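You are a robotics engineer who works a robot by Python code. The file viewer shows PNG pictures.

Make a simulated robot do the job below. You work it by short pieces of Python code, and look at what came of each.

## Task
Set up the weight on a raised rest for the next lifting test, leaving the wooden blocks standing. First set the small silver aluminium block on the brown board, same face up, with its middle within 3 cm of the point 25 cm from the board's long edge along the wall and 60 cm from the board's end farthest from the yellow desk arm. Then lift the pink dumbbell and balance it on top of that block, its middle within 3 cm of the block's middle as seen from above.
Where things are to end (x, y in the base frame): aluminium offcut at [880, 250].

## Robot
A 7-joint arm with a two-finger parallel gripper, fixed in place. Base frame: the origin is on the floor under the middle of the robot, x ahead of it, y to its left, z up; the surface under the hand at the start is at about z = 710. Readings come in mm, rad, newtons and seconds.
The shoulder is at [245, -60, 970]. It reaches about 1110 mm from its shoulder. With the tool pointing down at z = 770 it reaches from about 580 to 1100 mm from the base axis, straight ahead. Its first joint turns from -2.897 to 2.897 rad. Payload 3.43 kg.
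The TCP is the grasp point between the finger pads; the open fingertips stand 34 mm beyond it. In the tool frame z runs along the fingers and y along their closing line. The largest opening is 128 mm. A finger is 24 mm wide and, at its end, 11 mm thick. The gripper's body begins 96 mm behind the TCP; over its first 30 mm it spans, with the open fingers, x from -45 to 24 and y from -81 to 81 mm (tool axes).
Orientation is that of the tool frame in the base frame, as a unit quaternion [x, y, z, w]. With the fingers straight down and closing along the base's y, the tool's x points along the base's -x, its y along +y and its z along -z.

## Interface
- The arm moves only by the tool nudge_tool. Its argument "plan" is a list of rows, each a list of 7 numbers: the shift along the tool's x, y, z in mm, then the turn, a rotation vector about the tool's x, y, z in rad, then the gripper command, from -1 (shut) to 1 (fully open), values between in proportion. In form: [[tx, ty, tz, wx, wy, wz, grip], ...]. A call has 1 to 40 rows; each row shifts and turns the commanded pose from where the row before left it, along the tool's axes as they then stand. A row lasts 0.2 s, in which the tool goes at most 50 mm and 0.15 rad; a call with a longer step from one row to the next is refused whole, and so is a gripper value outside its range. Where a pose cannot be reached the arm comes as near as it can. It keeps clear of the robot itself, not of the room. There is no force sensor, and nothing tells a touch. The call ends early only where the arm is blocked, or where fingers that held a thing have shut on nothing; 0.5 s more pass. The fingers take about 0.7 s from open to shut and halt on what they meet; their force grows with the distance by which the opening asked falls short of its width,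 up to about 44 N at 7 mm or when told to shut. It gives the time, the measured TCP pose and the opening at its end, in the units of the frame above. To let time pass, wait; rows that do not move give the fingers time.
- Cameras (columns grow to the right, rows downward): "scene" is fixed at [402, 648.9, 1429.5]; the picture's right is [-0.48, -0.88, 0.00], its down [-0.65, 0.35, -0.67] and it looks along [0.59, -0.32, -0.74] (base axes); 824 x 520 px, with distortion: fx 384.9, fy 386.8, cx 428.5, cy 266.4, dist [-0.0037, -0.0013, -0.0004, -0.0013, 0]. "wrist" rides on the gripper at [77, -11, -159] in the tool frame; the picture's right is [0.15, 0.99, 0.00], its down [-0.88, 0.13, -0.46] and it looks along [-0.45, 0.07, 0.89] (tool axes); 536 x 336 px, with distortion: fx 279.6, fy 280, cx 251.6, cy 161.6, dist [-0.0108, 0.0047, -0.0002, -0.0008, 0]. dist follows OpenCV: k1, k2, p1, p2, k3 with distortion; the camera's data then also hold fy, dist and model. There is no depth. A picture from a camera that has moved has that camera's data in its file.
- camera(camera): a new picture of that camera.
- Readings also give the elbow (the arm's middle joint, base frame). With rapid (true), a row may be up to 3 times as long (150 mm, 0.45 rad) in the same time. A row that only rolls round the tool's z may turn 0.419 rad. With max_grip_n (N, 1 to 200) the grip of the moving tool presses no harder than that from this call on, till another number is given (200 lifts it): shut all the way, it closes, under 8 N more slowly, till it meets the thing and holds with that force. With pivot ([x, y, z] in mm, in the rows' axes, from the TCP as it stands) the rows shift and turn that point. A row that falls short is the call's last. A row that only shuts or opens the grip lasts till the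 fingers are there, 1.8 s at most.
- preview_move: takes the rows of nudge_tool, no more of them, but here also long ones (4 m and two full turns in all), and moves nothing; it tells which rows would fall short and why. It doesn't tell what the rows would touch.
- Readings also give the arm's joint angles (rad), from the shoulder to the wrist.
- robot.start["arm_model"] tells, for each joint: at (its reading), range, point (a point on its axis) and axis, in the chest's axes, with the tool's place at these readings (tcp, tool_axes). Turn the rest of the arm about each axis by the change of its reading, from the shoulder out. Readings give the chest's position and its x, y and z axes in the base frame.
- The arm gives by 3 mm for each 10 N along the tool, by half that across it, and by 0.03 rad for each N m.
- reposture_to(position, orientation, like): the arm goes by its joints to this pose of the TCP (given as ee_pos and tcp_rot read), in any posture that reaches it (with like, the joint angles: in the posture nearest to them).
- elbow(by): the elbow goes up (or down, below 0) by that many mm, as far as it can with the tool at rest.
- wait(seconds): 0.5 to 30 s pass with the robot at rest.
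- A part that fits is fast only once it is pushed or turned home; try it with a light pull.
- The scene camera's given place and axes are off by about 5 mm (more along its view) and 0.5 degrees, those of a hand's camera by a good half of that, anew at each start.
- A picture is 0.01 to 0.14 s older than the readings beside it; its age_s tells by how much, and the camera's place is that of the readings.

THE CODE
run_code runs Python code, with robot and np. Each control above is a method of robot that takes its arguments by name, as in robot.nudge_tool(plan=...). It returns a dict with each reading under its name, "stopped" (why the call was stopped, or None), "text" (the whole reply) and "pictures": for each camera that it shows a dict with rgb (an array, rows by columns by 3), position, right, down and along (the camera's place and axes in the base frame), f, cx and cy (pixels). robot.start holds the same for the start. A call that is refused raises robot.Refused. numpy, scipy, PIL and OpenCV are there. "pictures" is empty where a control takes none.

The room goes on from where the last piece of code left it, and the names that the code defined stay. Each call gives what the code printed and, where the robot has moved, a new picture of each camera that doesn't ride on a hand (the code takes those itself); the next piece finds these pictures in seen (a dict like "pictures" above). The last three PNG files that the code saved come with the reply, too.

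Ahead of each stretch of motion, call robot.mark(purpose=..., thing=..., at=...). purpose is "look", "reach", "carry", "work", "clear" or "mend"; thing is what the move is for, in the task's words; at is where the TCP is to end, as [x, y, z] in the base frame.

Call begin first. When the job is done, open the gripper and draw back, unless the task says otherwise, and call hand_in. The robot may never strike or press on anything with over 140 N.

Request:
begin()

```text
The code runs in /workdir/runs/start0.
time: 0.0
ee_pos: [586.9, 5.4, 1037.4]
tcp_rot: [0.0, 1.0, 0.0, -0.001]
opening: 128.0
joint angles: [-0.274, -0.209, -0.058, 2.203, 0.035, 1.136, 0.187]
elbow: [193.0, -76.8, 1426.4]
chest position: [259.2, 0.7, 966.8]
chest axes: [[0.9999, 0.0, -0.0137], [0.0, 1.0, 0.0], [0.0137, 0.0, 0.9999]]
at 0 s; pictures: scene
```

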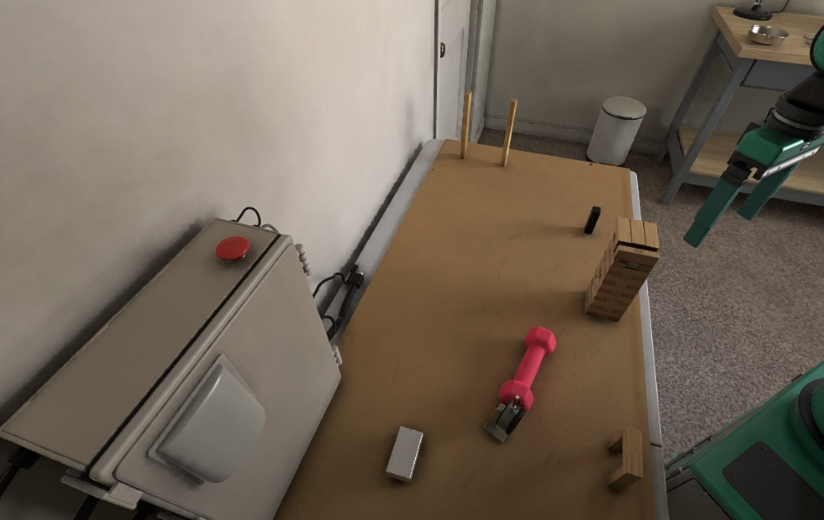

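```python
from PIL import Image
import cv2
print(robot.start.keys())
print(robot.start['text'])
print(robot.start['arm_model'])
s=robot.camera(camera='scene'); w=robot.camera(camera='wrist')
S0=s['pictures']['scene']; W0=w['pictures']['wrist']
for p in (S0,W0):
    print({k:v for k,v in p.items() if k!='rgb'})
Image.fromarray(S0['rgb']).resize((1648,1040),Image.LANCZOS).save('s0.png')
Image.fromarray(S0['rgb'][290:520,360:680]).resize((1600,1150),Image.LANCZOS).save('s0c.png')
Image.fromarray(W0['rgb']).resize((1608,1008),Image.LANCZOS).save('w0.png')
```

```text
dict_keys(['stopped', 'text', 'time', 'ee_pos', 'tcp_rot', 'opening', 'joint angles', 'elbow', 'chest position', 'chest axes', 'pictures', 'arm_model'])
time: 0.0
ee_pos: [586.9, 5.4, 1037.4]
tcp_rot: [0.0, 1.0, 0.0, -0.001]
opening: 128.0
joint angles: [-0.274, -0.209, -0.058, 2.203, 0.035, 1.136, 0.187]
elbow: [193.0, -76.8, 1426.4]
chest position: [259.2, 0.7, 966.8]
chest axes: [[0.9999, 0.0, -0.0137], [0.0, 1.0, 0.0], [0.0137, 0.0, 0.9999]]
{'at': [-0.27471, -0.20979, -0.0569, 2.20208, 0.03543, 1.13621, 0.18727], 'range': [[-2.86234, 2.86234], [-1.46608, 2.05949], [-2.56563, 2.56563], [0.03491, 2.56563], [-1.46608, 1.46608], [-2.00713, 2.00713], [-3.00197, 3.00197]], 'point': [[-11.2, -60.0, -146.5], [-13.3, -60.0, 3.5], [-42.5, -67.7, 136.8], [-71.3, -77.0, 457.1], [229.4, -9.2, 368.8], [307.2, 5.3, 334.5], [309.0, 5.3, 264.5]], 'axis': [[0.0137, 0.0, -0.9999], [-0.2713, 0.9625, -0.0037], [-0.2138, -0.0565, 0.9753], [-0.2176, 0.976, 0.0088], [-0.3896, -0.0785, -0.9176], [-0.1858, 0.9826, -0.0052], [0.0264, -0.0003, -0.9997]], 'slides': [False, False, False, False, False, False, False], 'tcp': [313.8, 5.2, 83.6], 'tool_axes': [[-0.9997, 0.0003, -0.0264], [0.0003, 1.0, -0.0003], [0.0264, -0.0003, -0.9997]]}
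{'position': array([ 402. ,  648.9, 1429.5]), 'right': array([-0.477 , -0.8789,  0.    ]), 'down': array([-0.6509,  0.3533, -0.6719]), 'along': array([ 0.5906, -0.3205, -0.7406]), 'f': 384.9, 'cx': 428.5, 'cy': 266.4, 'fy': 386.8, 'dist': array([-0.0037, -0.0013, -0.0004, -0.0013,  0.    ]), 'model': 'radial', 'age_s': 0.082}
{'position': array([ 510.7,   -6.9, 1196.3]), 'right': array([-0.1454,  0.9894,  0.0013]), 'down': array([0.881 , 0.1288, 0.4553]), 'along': array([ 0.4502,  0.0673, -0.8904]), 'f': 279.6, 'cx': 251.6, 'cy': 161.6, 'fy': 280.0, 'dist': array([-0.0108,  0.0047, -0.0002, -0.0008,  0.    ]), 'model': 'radial', 'age_s': 0.054}
at 0 s; pictures: s0.png, s0c.png, w0.png
```

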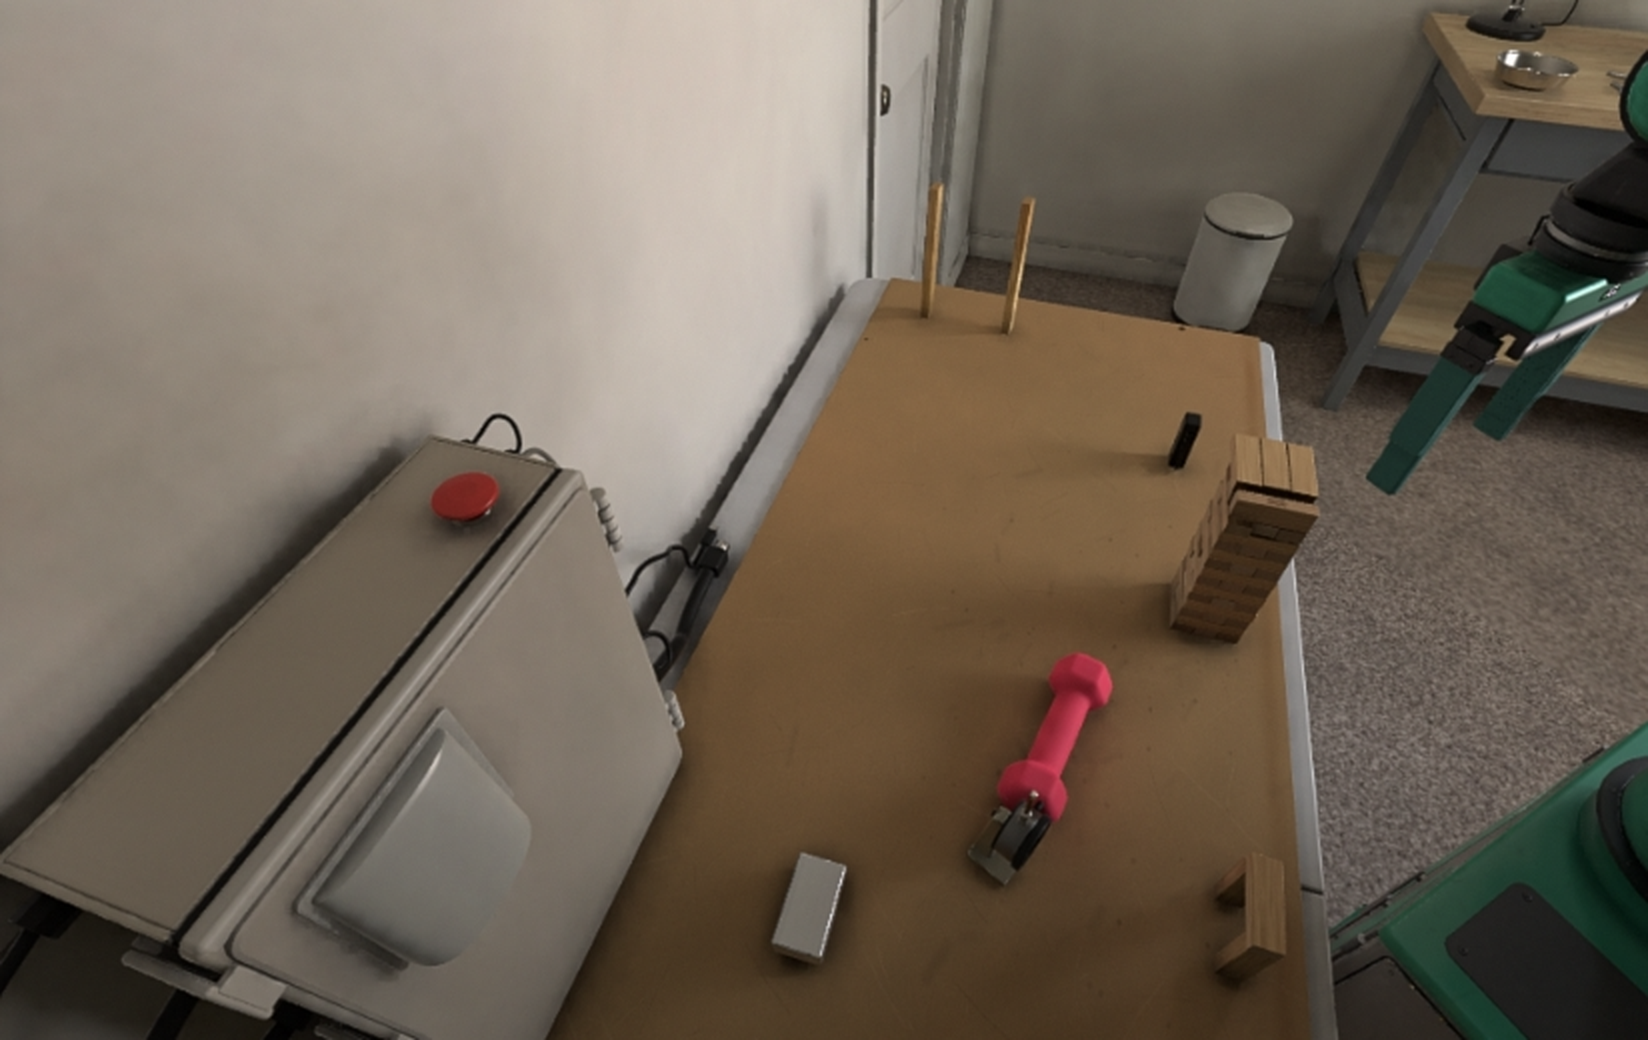

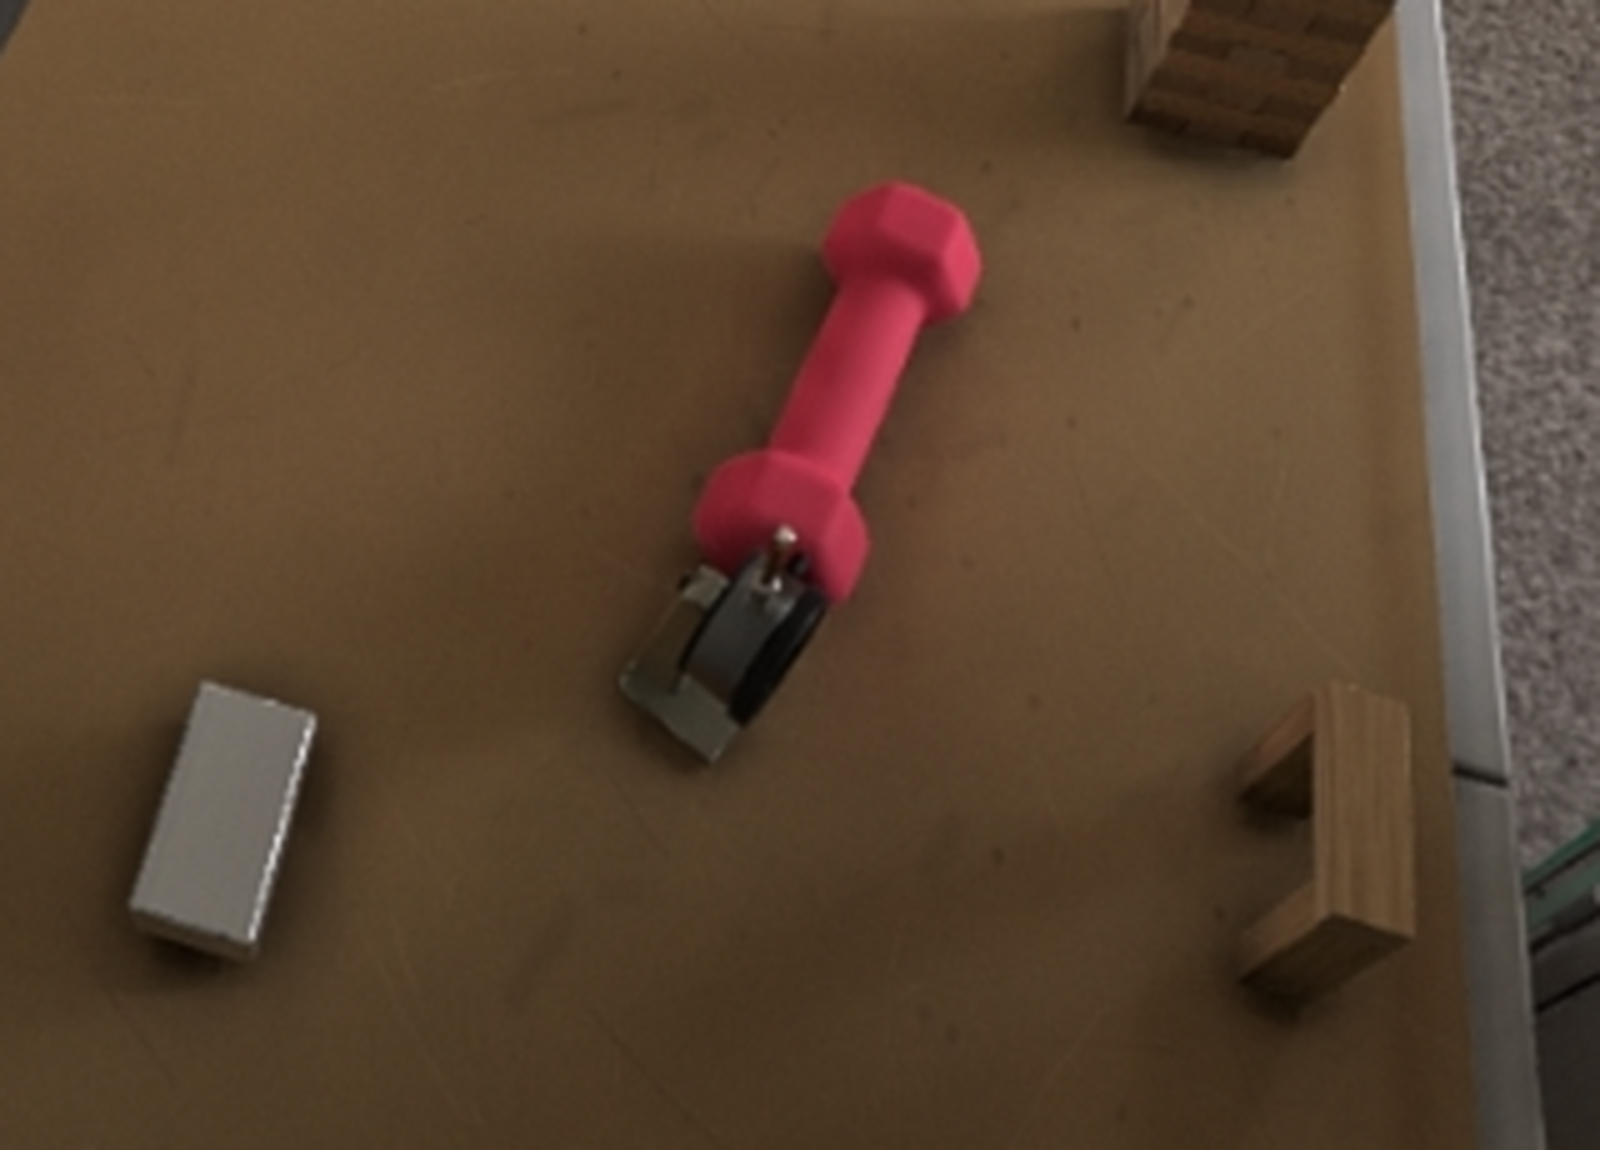

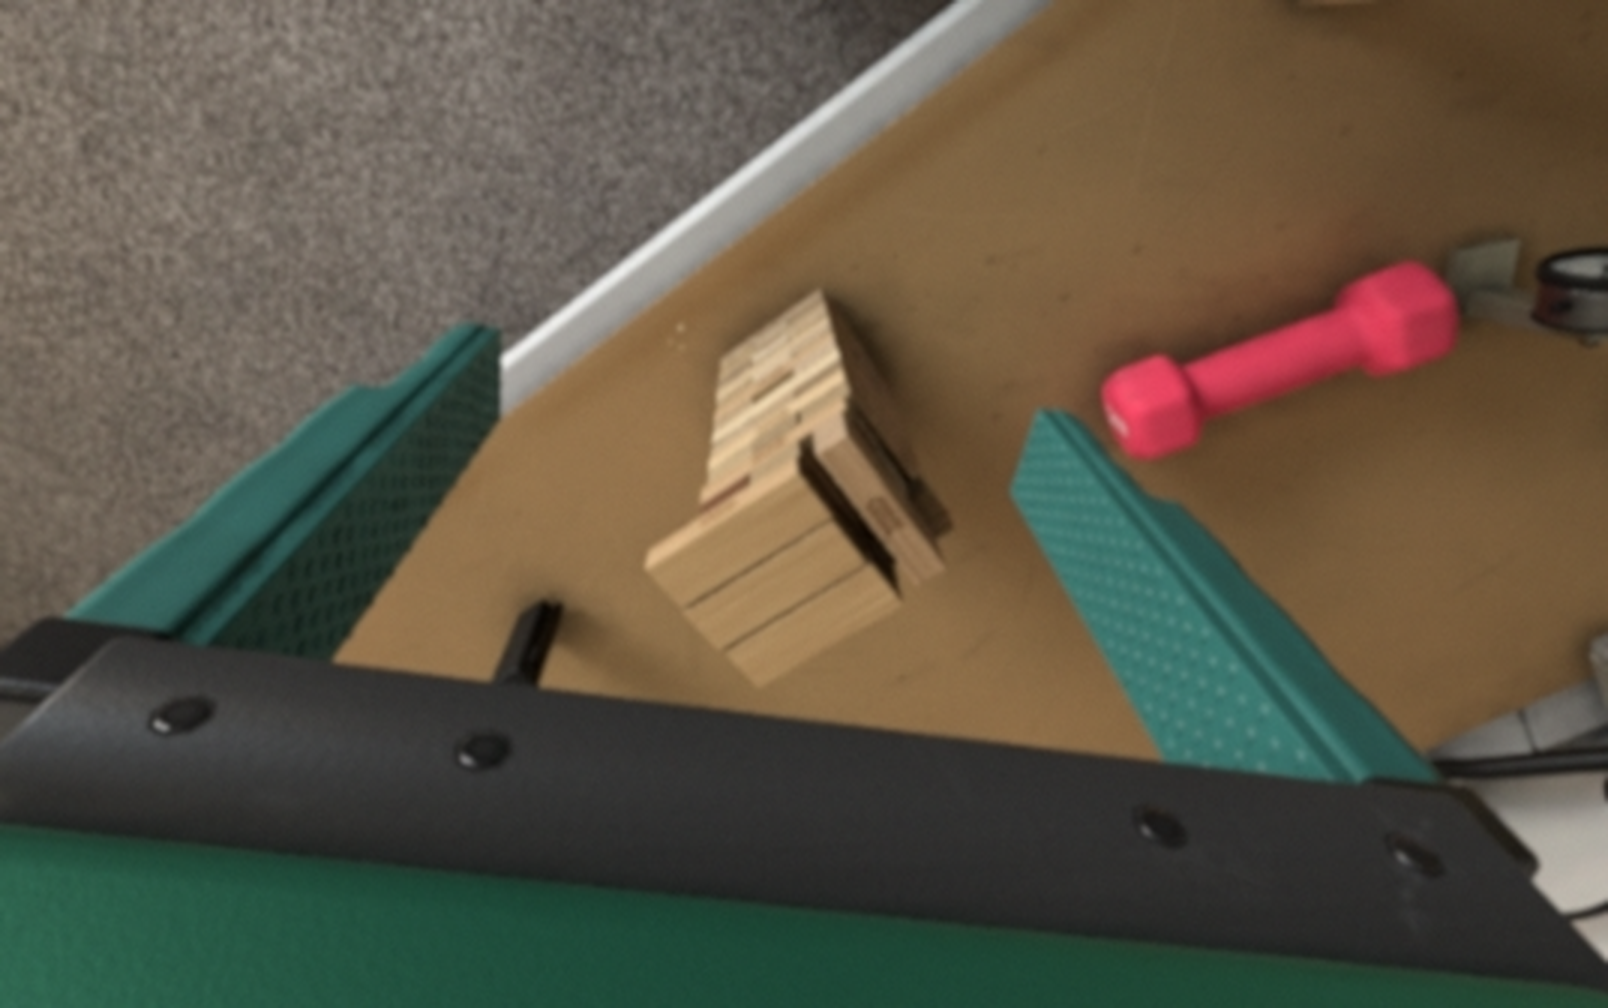

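```python
from scipy.spatial.transform import Rotation as Rot
def KD(p): return np.array([[p['f'],0,p['cx']],[0,p['fy'],p['cy']],[0,0,1]]),np.array(p['dist'],float)
def Rm(p): return np.array([p['right'],p['down'],p['along']],float)
def ray(p,u,v):
    K,D=KD(p); x=cv2.undistortPoints(np.array([[[u,v]]],float),K,D)[0,0]
    d=Rm(p).T@np.array([x[0],x[1],1]); return d/np.linalg.norm(d)
def onz(p,u,v,z):
    d=ray(p,u,v); o=np.array(p['position'],float); return o+d*(z-o[2])/d[2]
def proj(p,P):
    P=np.atleast_2d(np.array(P,float)); K,D=KD(p)
    c=(P-np.array(p['position']))@Rm(p).T
    return cv2.projectPoints(c,np.zeros(3),np.zeros(3),K,D)[0][:,0]
def tri(obs):
    A=np.zeros((3,3));b=np.zeros(3)
    for p,u,v in obs:
        d=ray(p,u,v);M=np.eye(3)-np.outer(d,d);A+=M;b+=M@np.array(p['position'])
    X=np.linalg.solve(A,b)
    return X,[np.round(proj(p,X)[0]-[u,v],1) for p,u,v in obs]
np.set_printoptions(precision=1,suppress=True)
def sc(x,y): return (360+(x+.5)/5-.5,290+(y+.5)/5-.5)
def s2(x,y): return ((x+.5)/2-.5,(y+.5)/2-.5)
def w3(x,y): return ((x+.5)/3-.5,(y+.5)/3-.5)
print('tower base',tri([(S0,*sc(1293,157)),(W0,*w3(821,290))]))
print('tower top',tri([(S0,*s2(1312,447)),(W0,*w3(647,568))]))
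print('tower top',tri([(S0,*s2(1236,435)),(W0,*w3(759,687))]))
print('tower top',tri([(S0,*s2(1235,482)),(W0,*w3(901,602))]))
print('gauge base',tri([(S0,*sc(712,762)),(W0,*w3(1521,240))]))
for z in (725,735,745):
    c=[onz(S0,*sc(*q),z) for q in [(204,682),(317,715),(253,944),(131,908)]]
    print(z,np.array(c),np.mean(c,0),[np.linalg.norm(c[i]-c[i-1]) for i in range(4)])
print('blk bottom',onz(S0,*sc(250,964),710),onz(S0,*sc(138,930),710))
print('db',onz(S0,*sc(902,255),735),onz(S0,*sc(782,530),735),onz(W0,*w3(1152,405),735),onz(W0,*w3(1398,318),735))
print('board',[onz(S0,*s2(*q),710) for q in [(889,279),(1259,338),(1310,1030),(680,690),(790,470)]])
print('cab',[onz(S0,*s2(*q),710) for q in [(682,760),(550,1038)]])
print('arch',[onz(S0,*sc(*q),710) for q in [(1243,795),(1243,975),(1300,1000)]])
print('target',proj(S0,[880,250,710])*2)
```

```text
tower base (array([624.3,  48.2, 717.2]), [array([0.4, 0.5]), array([-0.1,  0.8])])
tower top (array([691.7, -22.7, 921.7]), [array([0.1, 0.3]), array([-0.1,  0.5])])
tower top (array([742.4,  29. , 921.5]), [array([-0.1, -0.3]), array([ 0.1, -0.5])])
tower top (array([694.7,  79.3, 918.6]), [array([0.1, 0.1]), array([-0. ,  0.2])])
gauge base (array([538. , 427.4, 723.5]), [array([0.4, 0.5]), array([-0.2,  0.6])])
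725 [[648.7 572.4 725. ]
 [619.1 542.1 725. ]
 [564.4 594.9 725. ]
 [593.5 625.9 725. ]] [606.4 583.8 725. ] [np.float64(76.81606885715159), np.float64(42.37985234911067), np.float64(76.07567185739572), np.float64(42.526455017245326)]
735 [[645.2 573.5 735. ]
 [616.  543.6 735. ]
 [562.1 595.7 735. ]
 [590.8 626.2 735. ]] [603.5 584.7 735. ] [np.float64(75.7257059209252), np.float64(41.77829305387841), np.float64(74.99581845984582), np.float64(41.92281477569462)]
745 [[641.7 574.6 745. ]
 [612.9 545.1 745. ]
 [559.8 596.5 745. ]
 [588.1 626.5 745. ]] [600.6 585.7 745. ] [np.float64(74.6353429846987), np.float64(41.17673375864614), np.float64(73.91596506229577), np.float64(41.319174534144004)]
blk bottom [562.9 597.4 710. ] [590.3 626.1 710. ]
db [663.2 243.5 735. ] [592.  359.3 735. ] [657.1 251.9 735. ] [586.5 371.3 735. ]
board [array([1488.8,   -5.6,  710. ]), array([1039.5, -447.9,  710. ]), array([333.2, 273.6, 710. ]), array([868.7, 610.8, 710. ]), array([1121.5,  363.1,  710. ])]
cab [array([792.2, 636.1, 710. ]), array([618.7, 808.5, 710. ])]
arch [array([442.1, 264.3, 710. ]), array([400.6, 306.9, 710. ]), array([386.1, 295.8, 710. ])]
target [[957.  558.5]]
at 0 s; pictures: none, as the robot has not moved
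```

```python
def crop(p,x0,y0,x1,y1,k,name,pts=None,gain=1.0):
    im=cv2.resize(p['rgb'][y0:y1,x0:x1],None,fx=k,fy=k,interpolation=cv2.INTER_CUBIC)
    im=np.clip(im.astype(float)*gain,0,255).astype(np.uint8)
    if pts is not None:
        for u,v in pts:
            cv2.circle(im,(int(round((u-x0+.5)*k-.5)),int(round((v-y0+.5)*k-.5))),2,(0,255,255),-1)
    Image.fromarray(im).save(name)
    return lambda x,y:(x0+(x+.5)/k-.5,y0+(y+.5)/k-.5)
f1=crop(W0,350,65,536,170,8,'a.png')
f2=crop(S0,470,315,570,450,8,'b.png',gain=1.4)
f3=crop(S0,375,415,435,495,12,'c.png',gain=1.8)
n=np.array([.705,.709,0])
def onplane(p,u,v,n,c):
    d=ray(p,u,v);o=np.array(p['position']);return o+d*(c-n@o)/(n@d)
for c in (1009,960,920):
    a=onplane(S0,*s2(583,475),n,c); print(c,a,onplane(S0,*s2(682,760),n,c),onplane(S0,*s2(215,965),n,c), 'back',n@onz(S0,*s2(433,437),a[2]))
    print(' vent',[onplane(S0,*s2(*q),n,c) for q in [(443,710),(297,908),(400,968)]])
print('table edge',n@onz(S0,*s2(848,288),700),n@onz(S0,*s2(712,525),700))
```

```text
1009 [ 795.2  632.4 1094.3] [791.5 636.1 711.3] [ 591.7  834.8 1090.4] back 1122.805175595716
 vent [array([ 684. ,  743. , 1068.6]), array([ 611.9,  814.7, 1069.5]), array([611.8, 814.7, 966.8])]
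960 [ 722.7  635.4 1156.2] [719.6 638.5 843.9] [ 556.7  800.5 1152.9] back 1052.8031580287081
 vent [array([ 631.9,  725.7, 1135.2]), array([ 573.1,  784.1, 1136. ]), array([ 573.1,  784.1, 1052.2])]
920 [ 663.4  637.9 1206.7] [660.9 640.4 952.1] [ 528.1  772.5 1204. ] back 995.6586538923758
 vent [array([ 589.4,  711.5, 1189.5]), array([ 541.5,  759.1, 1190.2]), array([ 541.5,  759.1, 1121.9])]
table edge 1112.5932867035372 1114.0977492466798
at 0 s; pictures: a.png, b.png, c.png
```

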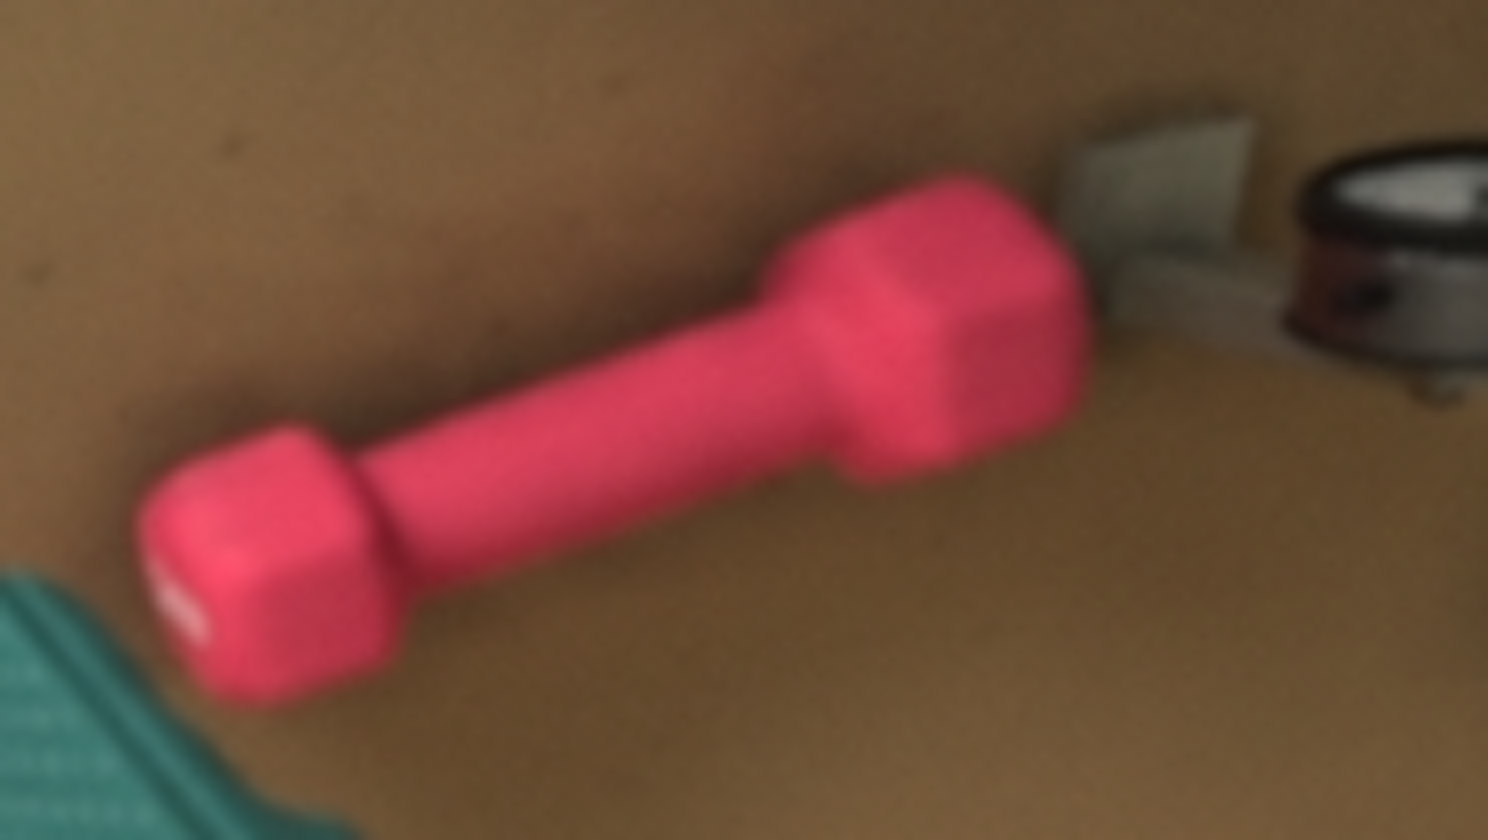

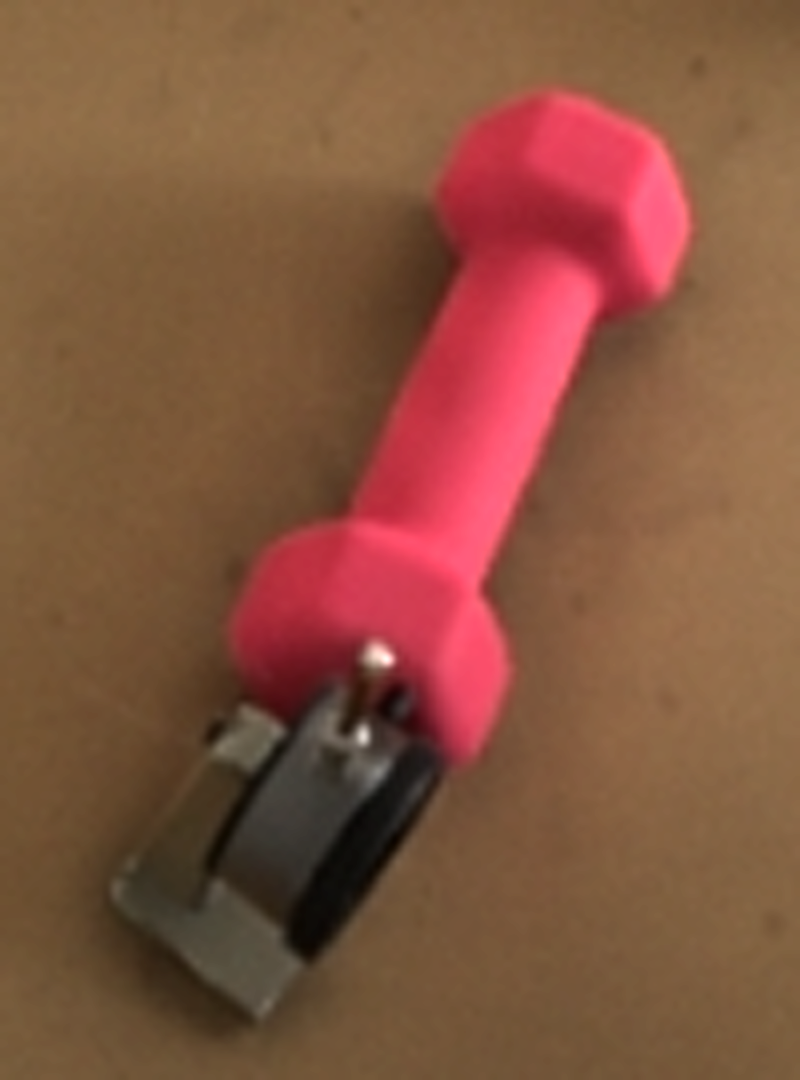

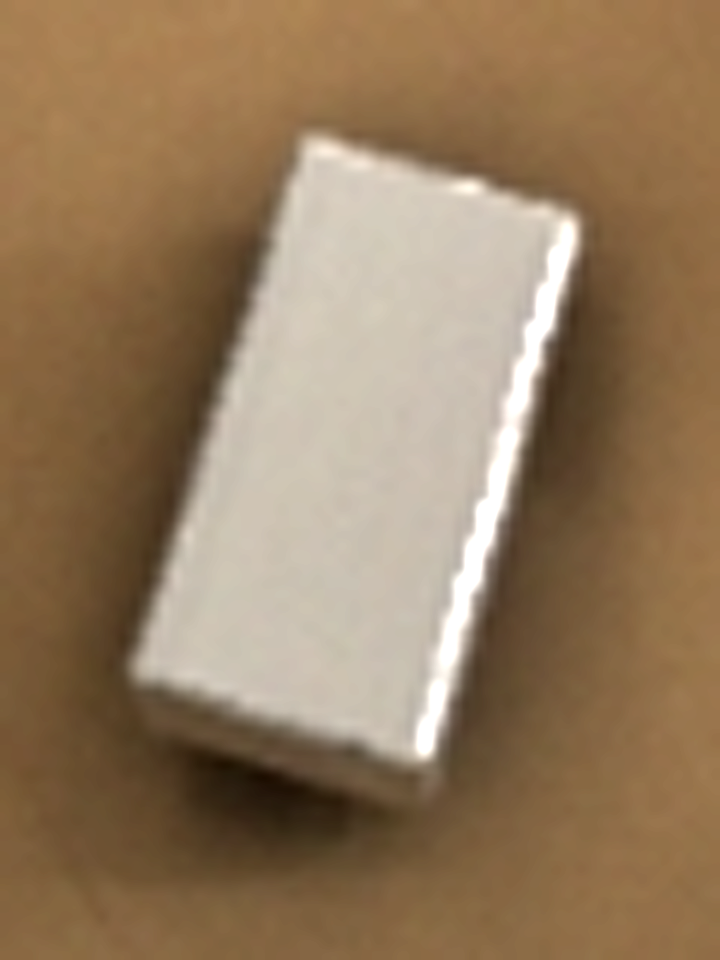

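```python
from scipy.optimize import least_squares
def pinkmap(p):
    r=p['rgb'].astype(float); return r[...,0]-1.35*r[...,1]
def pinkcont(p,k=4,frac=.5):
    m=cv2.resize(pinkmap(p),None,fx=k,fy=k,interpolation=cv2.INTER_CUBIC)
    th=np.median(m[m>40])*frac
    cs,_=cv2.findContours((m>th).astype(np.uint8),cv2.RETR_EXTERNAL,cv2.CHAIN_APPROX_NONE)
    c=np.vstack([c[:,0] for c in cs if len(c)>100]).astype(float)
    return (c+.5)/k-.5
def dbparts(c,yaw,sh,pitch=0,roll=0):
    rm,re,s0,s1,s2_,s3,R,Re=sh
    a=np.array([np.cos(yaw)*np.cos(pitch),np.sin(yaw)*np.cos(pitch),np.sin(pitch)]);b=np.array([-np.sin(yaw),np.cos(yaw),0]);z=np.cross(a,b)
    def ring(s,r,N):
        t=np.arange(N)*2*np.pi/N+roll
        return c+s*a+r*(np.outer(np.cos(t),b)+np.outer(np.sin(t),z))
    parts=[np.vstack([ring(s*s0,rm+(re-rm)*s*s,32) for s in np.linspace(-1.05,1.05,9)])]
    for g in (1,-1):
        parts.append(np.vstack([ring(g*s0,re,24),ring(g*s1,R,6),ring(g*s2_,R,6),ring(g*s3,Re,6)]))
    return parts
from scipy.spatial import ConvexHull
def sdist(p,parts,pts):
    out=[]
    for P in parts:
        h=ConvexHull(proj(p,P)); out.append((pts@h.equations[:,:2].T+h.equations[:,2]).max(1))
    return np.min(out,0)
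cS=pinkcont(S0);cS=cS[(cS[:,0]>450)&(cS[:,1]>300)]
cS=cS[~((cS[:,1]>393)&(cS[:,0]>501)&(cS[:,0]<529))][::2]
cW=pinkcont(W0)[::3]
def res(x):
    parts=dbparts(x[:3],x[3],x[4:12]); off=x[12:14]
    return np.r_[sdist(S0,parts,cS+off),sdist(W0,parts,cW),off*.5]
r=least_squares(res,[625,305,742,2.12,15,14,45,55,78,86,28,20,0,0],loss='soft_l1',f_scale=.3,diff_step=None,x_scale=[1,1,1,.01]+[1]*10)
print(r.x,np.degrees(r.x[3]),np.std(r.fun)); db0=r.x.copy()
parts=dbparts(r.x[:3],r.x[3],r.x[4:12])
crop(W0,350,65,536,170,8,'a.png',pts=proj(W0,np.vstack(parts)))
crop(S0,470,315,570,450,8,'b.png',gain=1.4,pts=proj(S0,np.vstack(parts)))
for z in (735,740):
    c=[onz(S0,*f3(*q),z) for q in [(303,130),(583,212),(437,764),(128,679)]]
    print(z,np.mean(c,0),[np.linalg.norm(c[i]-c[i-1]) for i in range(4)],np.degrees(np.arctan2(*(c[2]+c[3]-c[0]-c[1])[1::-1])))
print('spots',tri([(S0,*f2(697,65)),(W0,*w3(1000,415))]),tri([(S0,*sc(1076,323)),(W0,*f1(232,145))]),tri([(S0,*sc(1076,323)),(W0,*w3(1063,298))]))
```

```text
[621.7 305.  742.    2.1  17.3  16.8  46.6  54.2  78.9  85.8  30.7  23.6
   1.    1.7] 121.343496668722 0.45051600375649986
735 [604.1 584.6 735. ] [np.float64(76.62458149702631), np.float64(43.18862122409996), np.float64(75.10409477345904), np.float64(44.02170269297549)] 136.49218816512922
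740 [602.6 585.1 740. ] [np.float64(76.07292864247606), np.float64(42.87768802594227), np.float64(74.5633885475882), np.float64(43.70477178805848)] 136.49218816512916
spots (array([685.4, 171.6, 717. ]), [array([0.6, 0.9]), array([-0.2,  1.2])]) (array([585.5, 209.3, 746.8]), [array([5.7, 6.2]), array([-1.2,  9.9])]) (array([609.1, 188.6, 714.2]), [array([0.5, 0.6]), array([-0.1,  0.9])])
at 0 s; pictures: a.png, b.png
```

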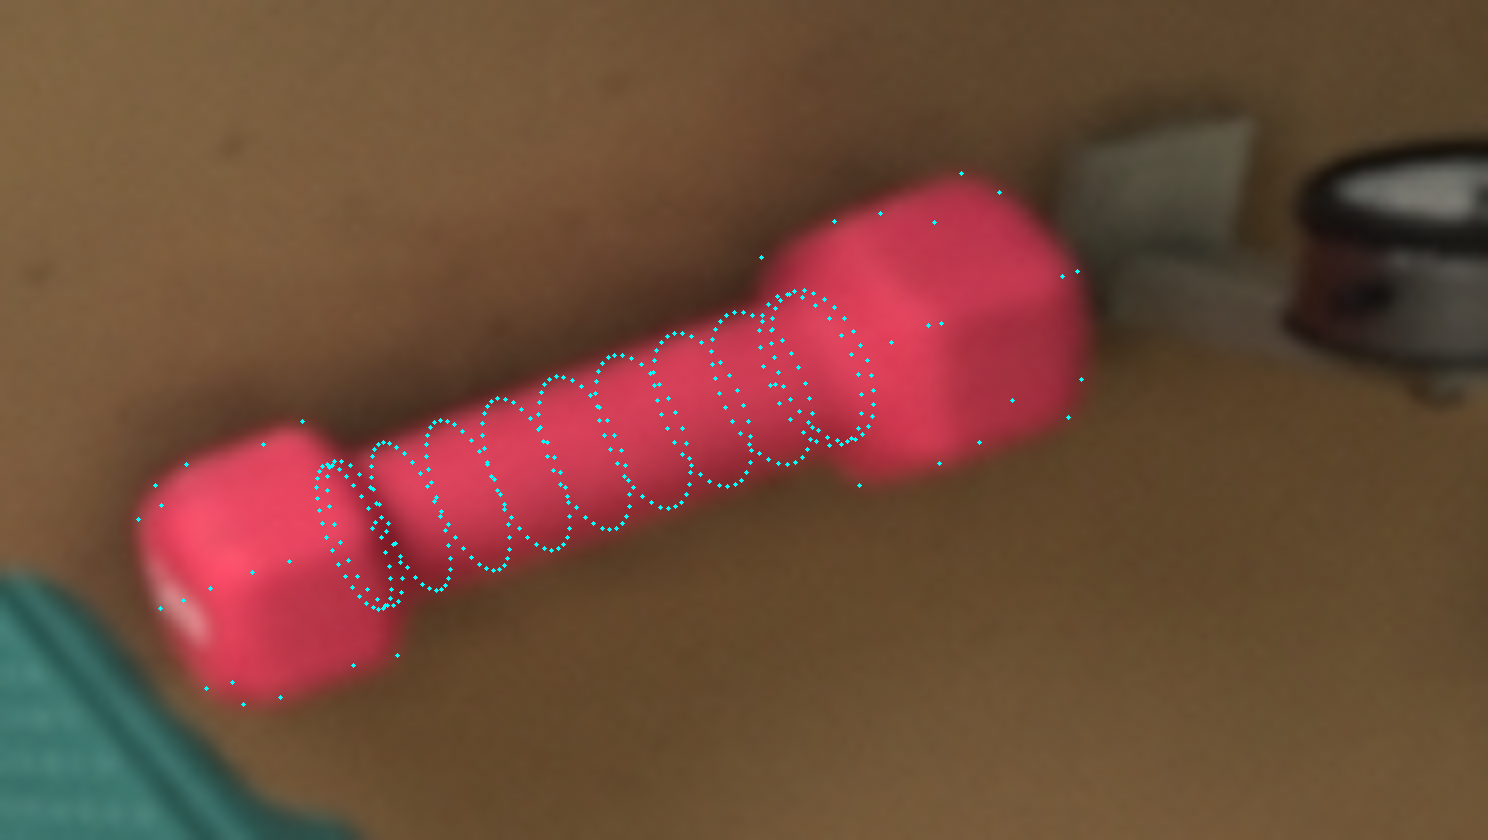

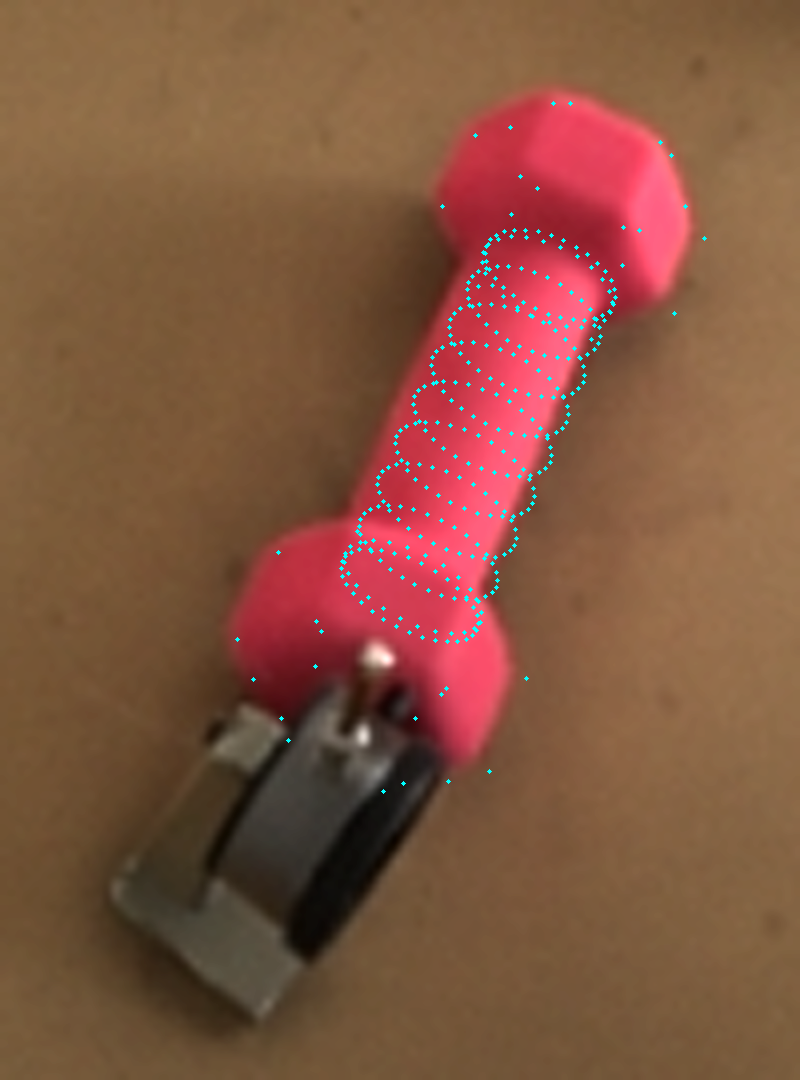

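```python
def Rdown(yaw): return Rot.from_euler('z',yaw,degrees=True)*Rot.from_quat([0,1,0,0])
def g(mm): return float(np.clip(mm/64-1,-1,1))
cmd={'p':np.array(robot.start['ee_pos'],float),'R':Rot.from_quat(robot.start['tcp_rot']),'g':1.0}
def rows_for(poses):
    p,R=cmd['p'],cmd['R'];rows=[]
    for q,Q,gr in poses:
        rows.append([*map(float,R.inv().apply(np.array(q)-p)),*map(float,(R.inv()*Q).as_rotvec()),float(gr)]);p,R=np.array(q,float),Q
    return rows
def run(poses,**kw):
    r=robot.nudge_tool(plan=rows_for(poses),**kw)
    cmd['p'],cmd['R'],cmd['g']=np.array(poses[-1][0],float),poses[-1][1],poses[-1][2]
    print(r['text']);print('stopped',r['stopped'],'cmd',cmd['p'],'err',np.array(r['ee_pos'])-cmd['p'],'rot err deg',np.degrees((Rot.from_quat(r['tcp_rot'])*cmd['R'].inv()).as_rotvec()))
    return r
from math import comb
def ease(t): return t*t*(3-2*t)
def bez(ctrl,R1,g1,N,rot=(0,1),gr=(0,1)):
    C=np.array([cmd['p']]+list(ctrl),float);k=len(C)-1;t=np.linspace(0,1,600)
    B=sum(comb(k,i)*np.outer(t**i*(1-t)**(k-i),C[i]) for i in range(k+1))
    L=np.r_[0,np.cumsum(np.linalg.norm(np.diff(B,axis=0),axis=1))]
    rv=(R1*cmd['R'].inv()).as_rotvec();out=[]
    for j in range(1,N+1):
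        u=j/N;s=ease(u)*L[-1]
        q=np.array([np.interp(s,L,B[:,i]) for i in range(3)])
        a=ease(np.clip((u-rot[0])/(rot[1]-rot[0]),0,1));b=np.clip((u-gr[0])/(gr[1]-gr[0]),0,1)
        out.append((q,Rot.from_rotvec(rv*a)*cmd['R'],cmd['g']+(g1-cmd['g'])*b))
    return out
def check(poses):
    rw=np.array(rows_for(poses));print('max step',np.linalg.norm(rw[:,:3],axis=1).max(),round(np.linalg.norm(rw[:,3:6],axis=1).max(),3))
    print(np.array([p[0] for p in poses]));pv=robot.preview_move(plan=rw.tolist());print(pv['text']);return pv
print('vent',n@onz(S0,*s2(530,830),967),n@onz(S0,*s2(445,965),967))
print('gauge top',[onz(S0,*f2(377,655),z) for z in (820,840,860)])
P=bez([[590,350,1037],[602,585,1050],[602,585,835]],Rdown(-43.5),g(80),22,rot=(.1,.85),gr=(.4,.7))
pv=check(P)
```

```text
vent 983.0062962135495 986.6077917539405
gauge top [array([567.1, 394.6, 820. ]), array([561.6, 403. , 840. ]), array([556.2, 411.3, 860. ])]
max step 46.74762300348883 0.069
[[ 586.9    9.5 1037.4]
 [ 587.1   21.4 1037.4]
 [ 587.2   40.3 1037.4]
 [ 587.5   65.3 1037.4]
 [ 587.9   95.8 1037.4]
 [ 588.5  130.9 1037.4]
 [ 589.1  169.9 1037.2]
 [ 589.9  212.  1036.6]
 [ 590.9  256.4 1035.3]
 [ 592.   302.3 1033. ]
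 [ 593.3  348.9 1029. ]
 [ 594.7  395.1 1022.6]
 [ 596.1  440.  1012.7]
 [ 597.6  482.   998.3]
 [ 599.1  518.7  978. ]
 [ 600.3  547.6  952. ]
 [ 601.1  566.9  922.8]
 [ 601.6  577.7  894.3]
 [ 601.9  582.7  869.8]
 [ 602.   584.5  851. ]
 [ 602.   585.   839.1]
 [ 602.   585.   835. ]]
every row is in reach
at 0 s; pictures: scene
```

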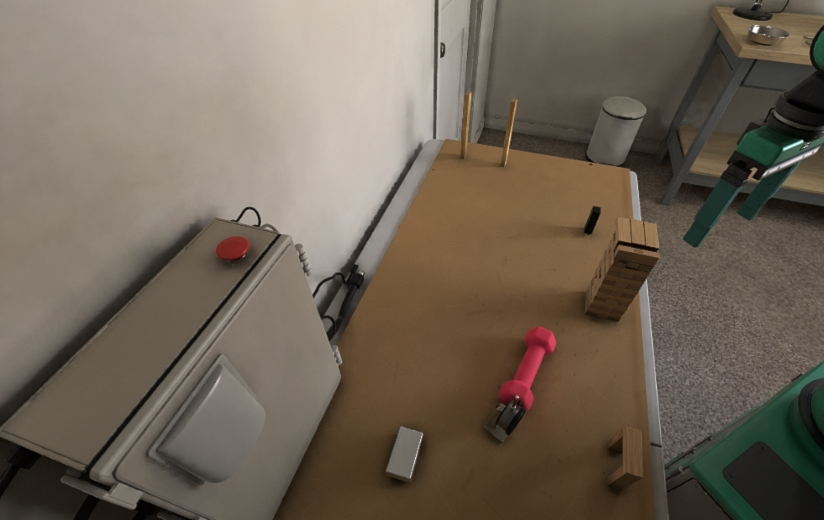

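```python
robot.mark(purpose='reach',thing='small silver aluminium block',at=[602,585,835])
r=run(P)
W1=robot.camera(camera='wrist')['pictures']['wrist']
f1=crop(W1,0,0,536,336,3,'a.png')
```

```text
time: 5.5
ee_pos: [601.4, 584.5, 833.5]
tcp_rot: [0.369, 0.929, 0.002, -0.001]
opening: 79.9
joint angles: [-0.958, 0.831, 0.321, 1.257, 0.483, 1.019, 1.515]
elbow: [441.8, 245.3, 1248.0]
joints allow a turn about the tool's z of: [2.094, -5.76]
chest position: [258.9, 0.8, 966.7]
chest axes: [[0.9999, 0.0, -0.0137], [0.0, 1.0, -0.0001], [0.0137, 0.0001, 0.9999]]
stopped None cmd [602. 585. 835.] err [-0.6 -0.5 -1.5] rot err deg [0.3 0.  0.2]
at 6 s; pictures: scene, a.png
```

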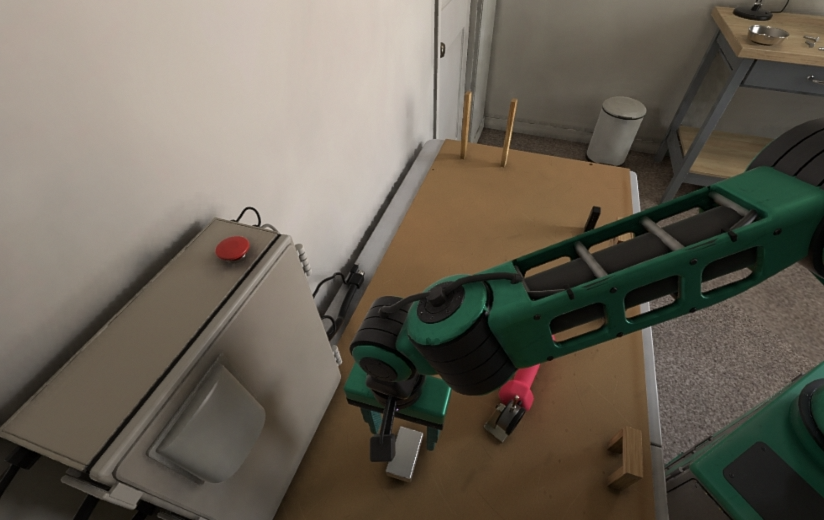

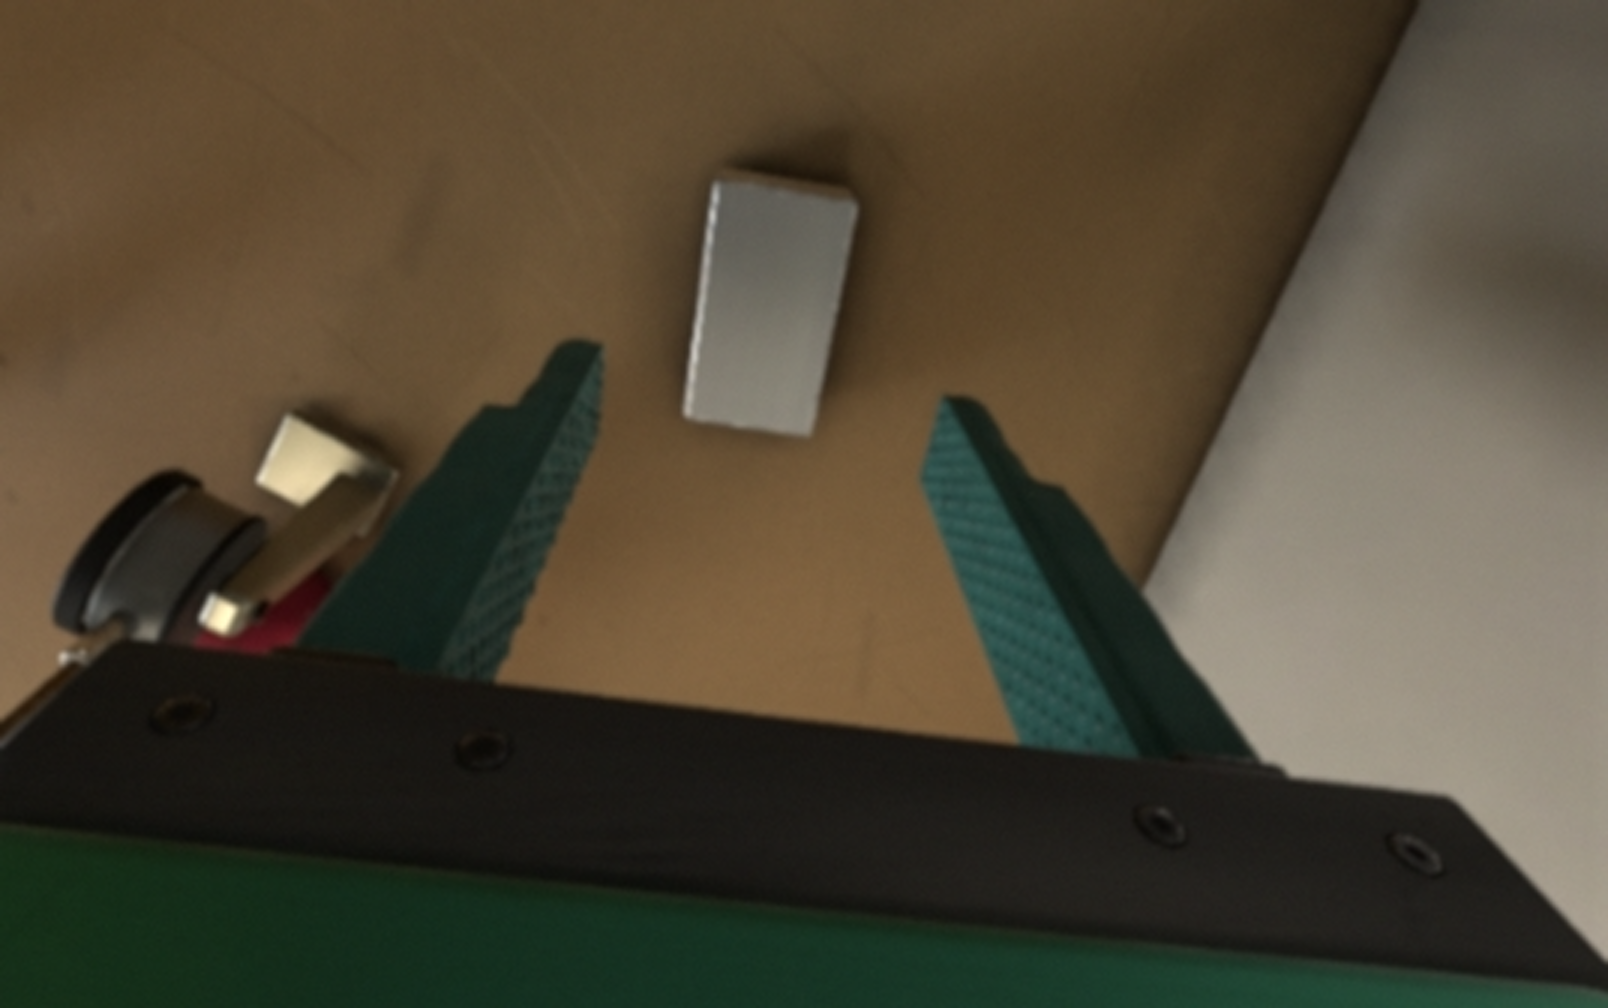

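```python
r1=r; S1=seen['scene']
def toolpts(r,pts): return np.array(r['ee_pos'])+Rot.from_quat(r['tcp_rot']).apply(pts)
tips=[[12,-40,34],[-12,-40,34],[12,40,34],[-12,40,34]]
print(proj(W1,toolpts(r1,tips))*3+1)
print(proj(W0,toolpts(robot.start,[[12,-64,34],[-12,-64,34],[12,64,34],[-12,64,34]]))*3+1)
fa=crop(W1,170,40,340,175,9,'a.png',pts=proj(W1,toolpts(r1,tips)),gain=1.5)
fb=crop(S1,335,360,465,490,9,'b.png',pts=proj(S1,toolpts(r1,tips)),gain=2)
for z in (725,730,735,740):
    c=[onz(W1,*w3(*q),z) for q in [(812,437),(682,419),(712,180),(858,203)]]
    print(z,np.mean(c,0),np.array([np.linalg.norm(c[i]-c[i-1]) for i in range(4)]),np.degrees(np.arctan2(*(c[2]+c[3]-c[0]-c[1])[1::-1])))
print('gauge base',tri([(W1,*w3(289,412)),(W0,*w3(1521,240))]),tri([(W1,*w3(289,412)),(S0,*sc(712,762))]))
print('gauge top',tri([(W1,*w3(66,657)),(S0,*f2(377,655))]))
# ortho views
def ortho(p,x0,x1,y0,y1,z,k=2):
    X,Y=np.meshgrid(np.arange(x0,x1,1/k),np.arange(y1,y0,-1/k))
    uv=proj(p,np.c_[X.ravel(),Y.ravel(),np.full(X.size,z)]).astype(np.float32)
    return cv2.remap(p['rgb'],uv[:,0].reshape(X.shape),uv[:,1].reshape(X.shape),cv2.INTER_CUBIC)
def hp(im):
    a=im.astype(np.float32).mean(2)+1; return np.clip(128+1500*(cv2.GaussianBlur(a,(0,0),1.5)/cv2.GaussianBlur(a,(0,0),14)-1),0,255).astype(np.uint8)
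Image.fromarray(np.hstack([hp(ortho(p,400,800,150,650,713,1.5)) for p in (S0,W0,W1)])).save('c.png')
```

```text
[[600.5 335.4]
 [594.5 428.3]
 [931.5 382.5]
 [909.  470.8]]
[[ 497.5  324.1]
 [ 496.9  417.8]
 [1024.   398.2]
 [ 997.2  484.4]]
725 [601.4 586.9 725. ] [78.5 45.3 78.5 44.9] 136.2865169580306
730 [600.2 587.7 730. ] [77.  44.4 77.  44. ] 136.2865169580306
735 [599.  588.4 735. ] [75.6 43.6 75.5 43.2] 136.2865169580307
740 [597.9 589.2 740. ] [74.1 42.7 74.1 42.3] 136.28651695803057
gauge base (array([536.1, 430.8, 719.5]), [array([0.8, 0.9]), array([ 0.4, -0.7])]) (array([537.5, 427. , 716.9]), [array([0.6, 2.9]), array([0.2, 1.9])])
gauge top (array([557.6, 398.2, 820.7]), [array([ 5. , 10.8]), array([1.8, 5.8])])
at 6 s; pictures: a.png, b.png, c.png
```

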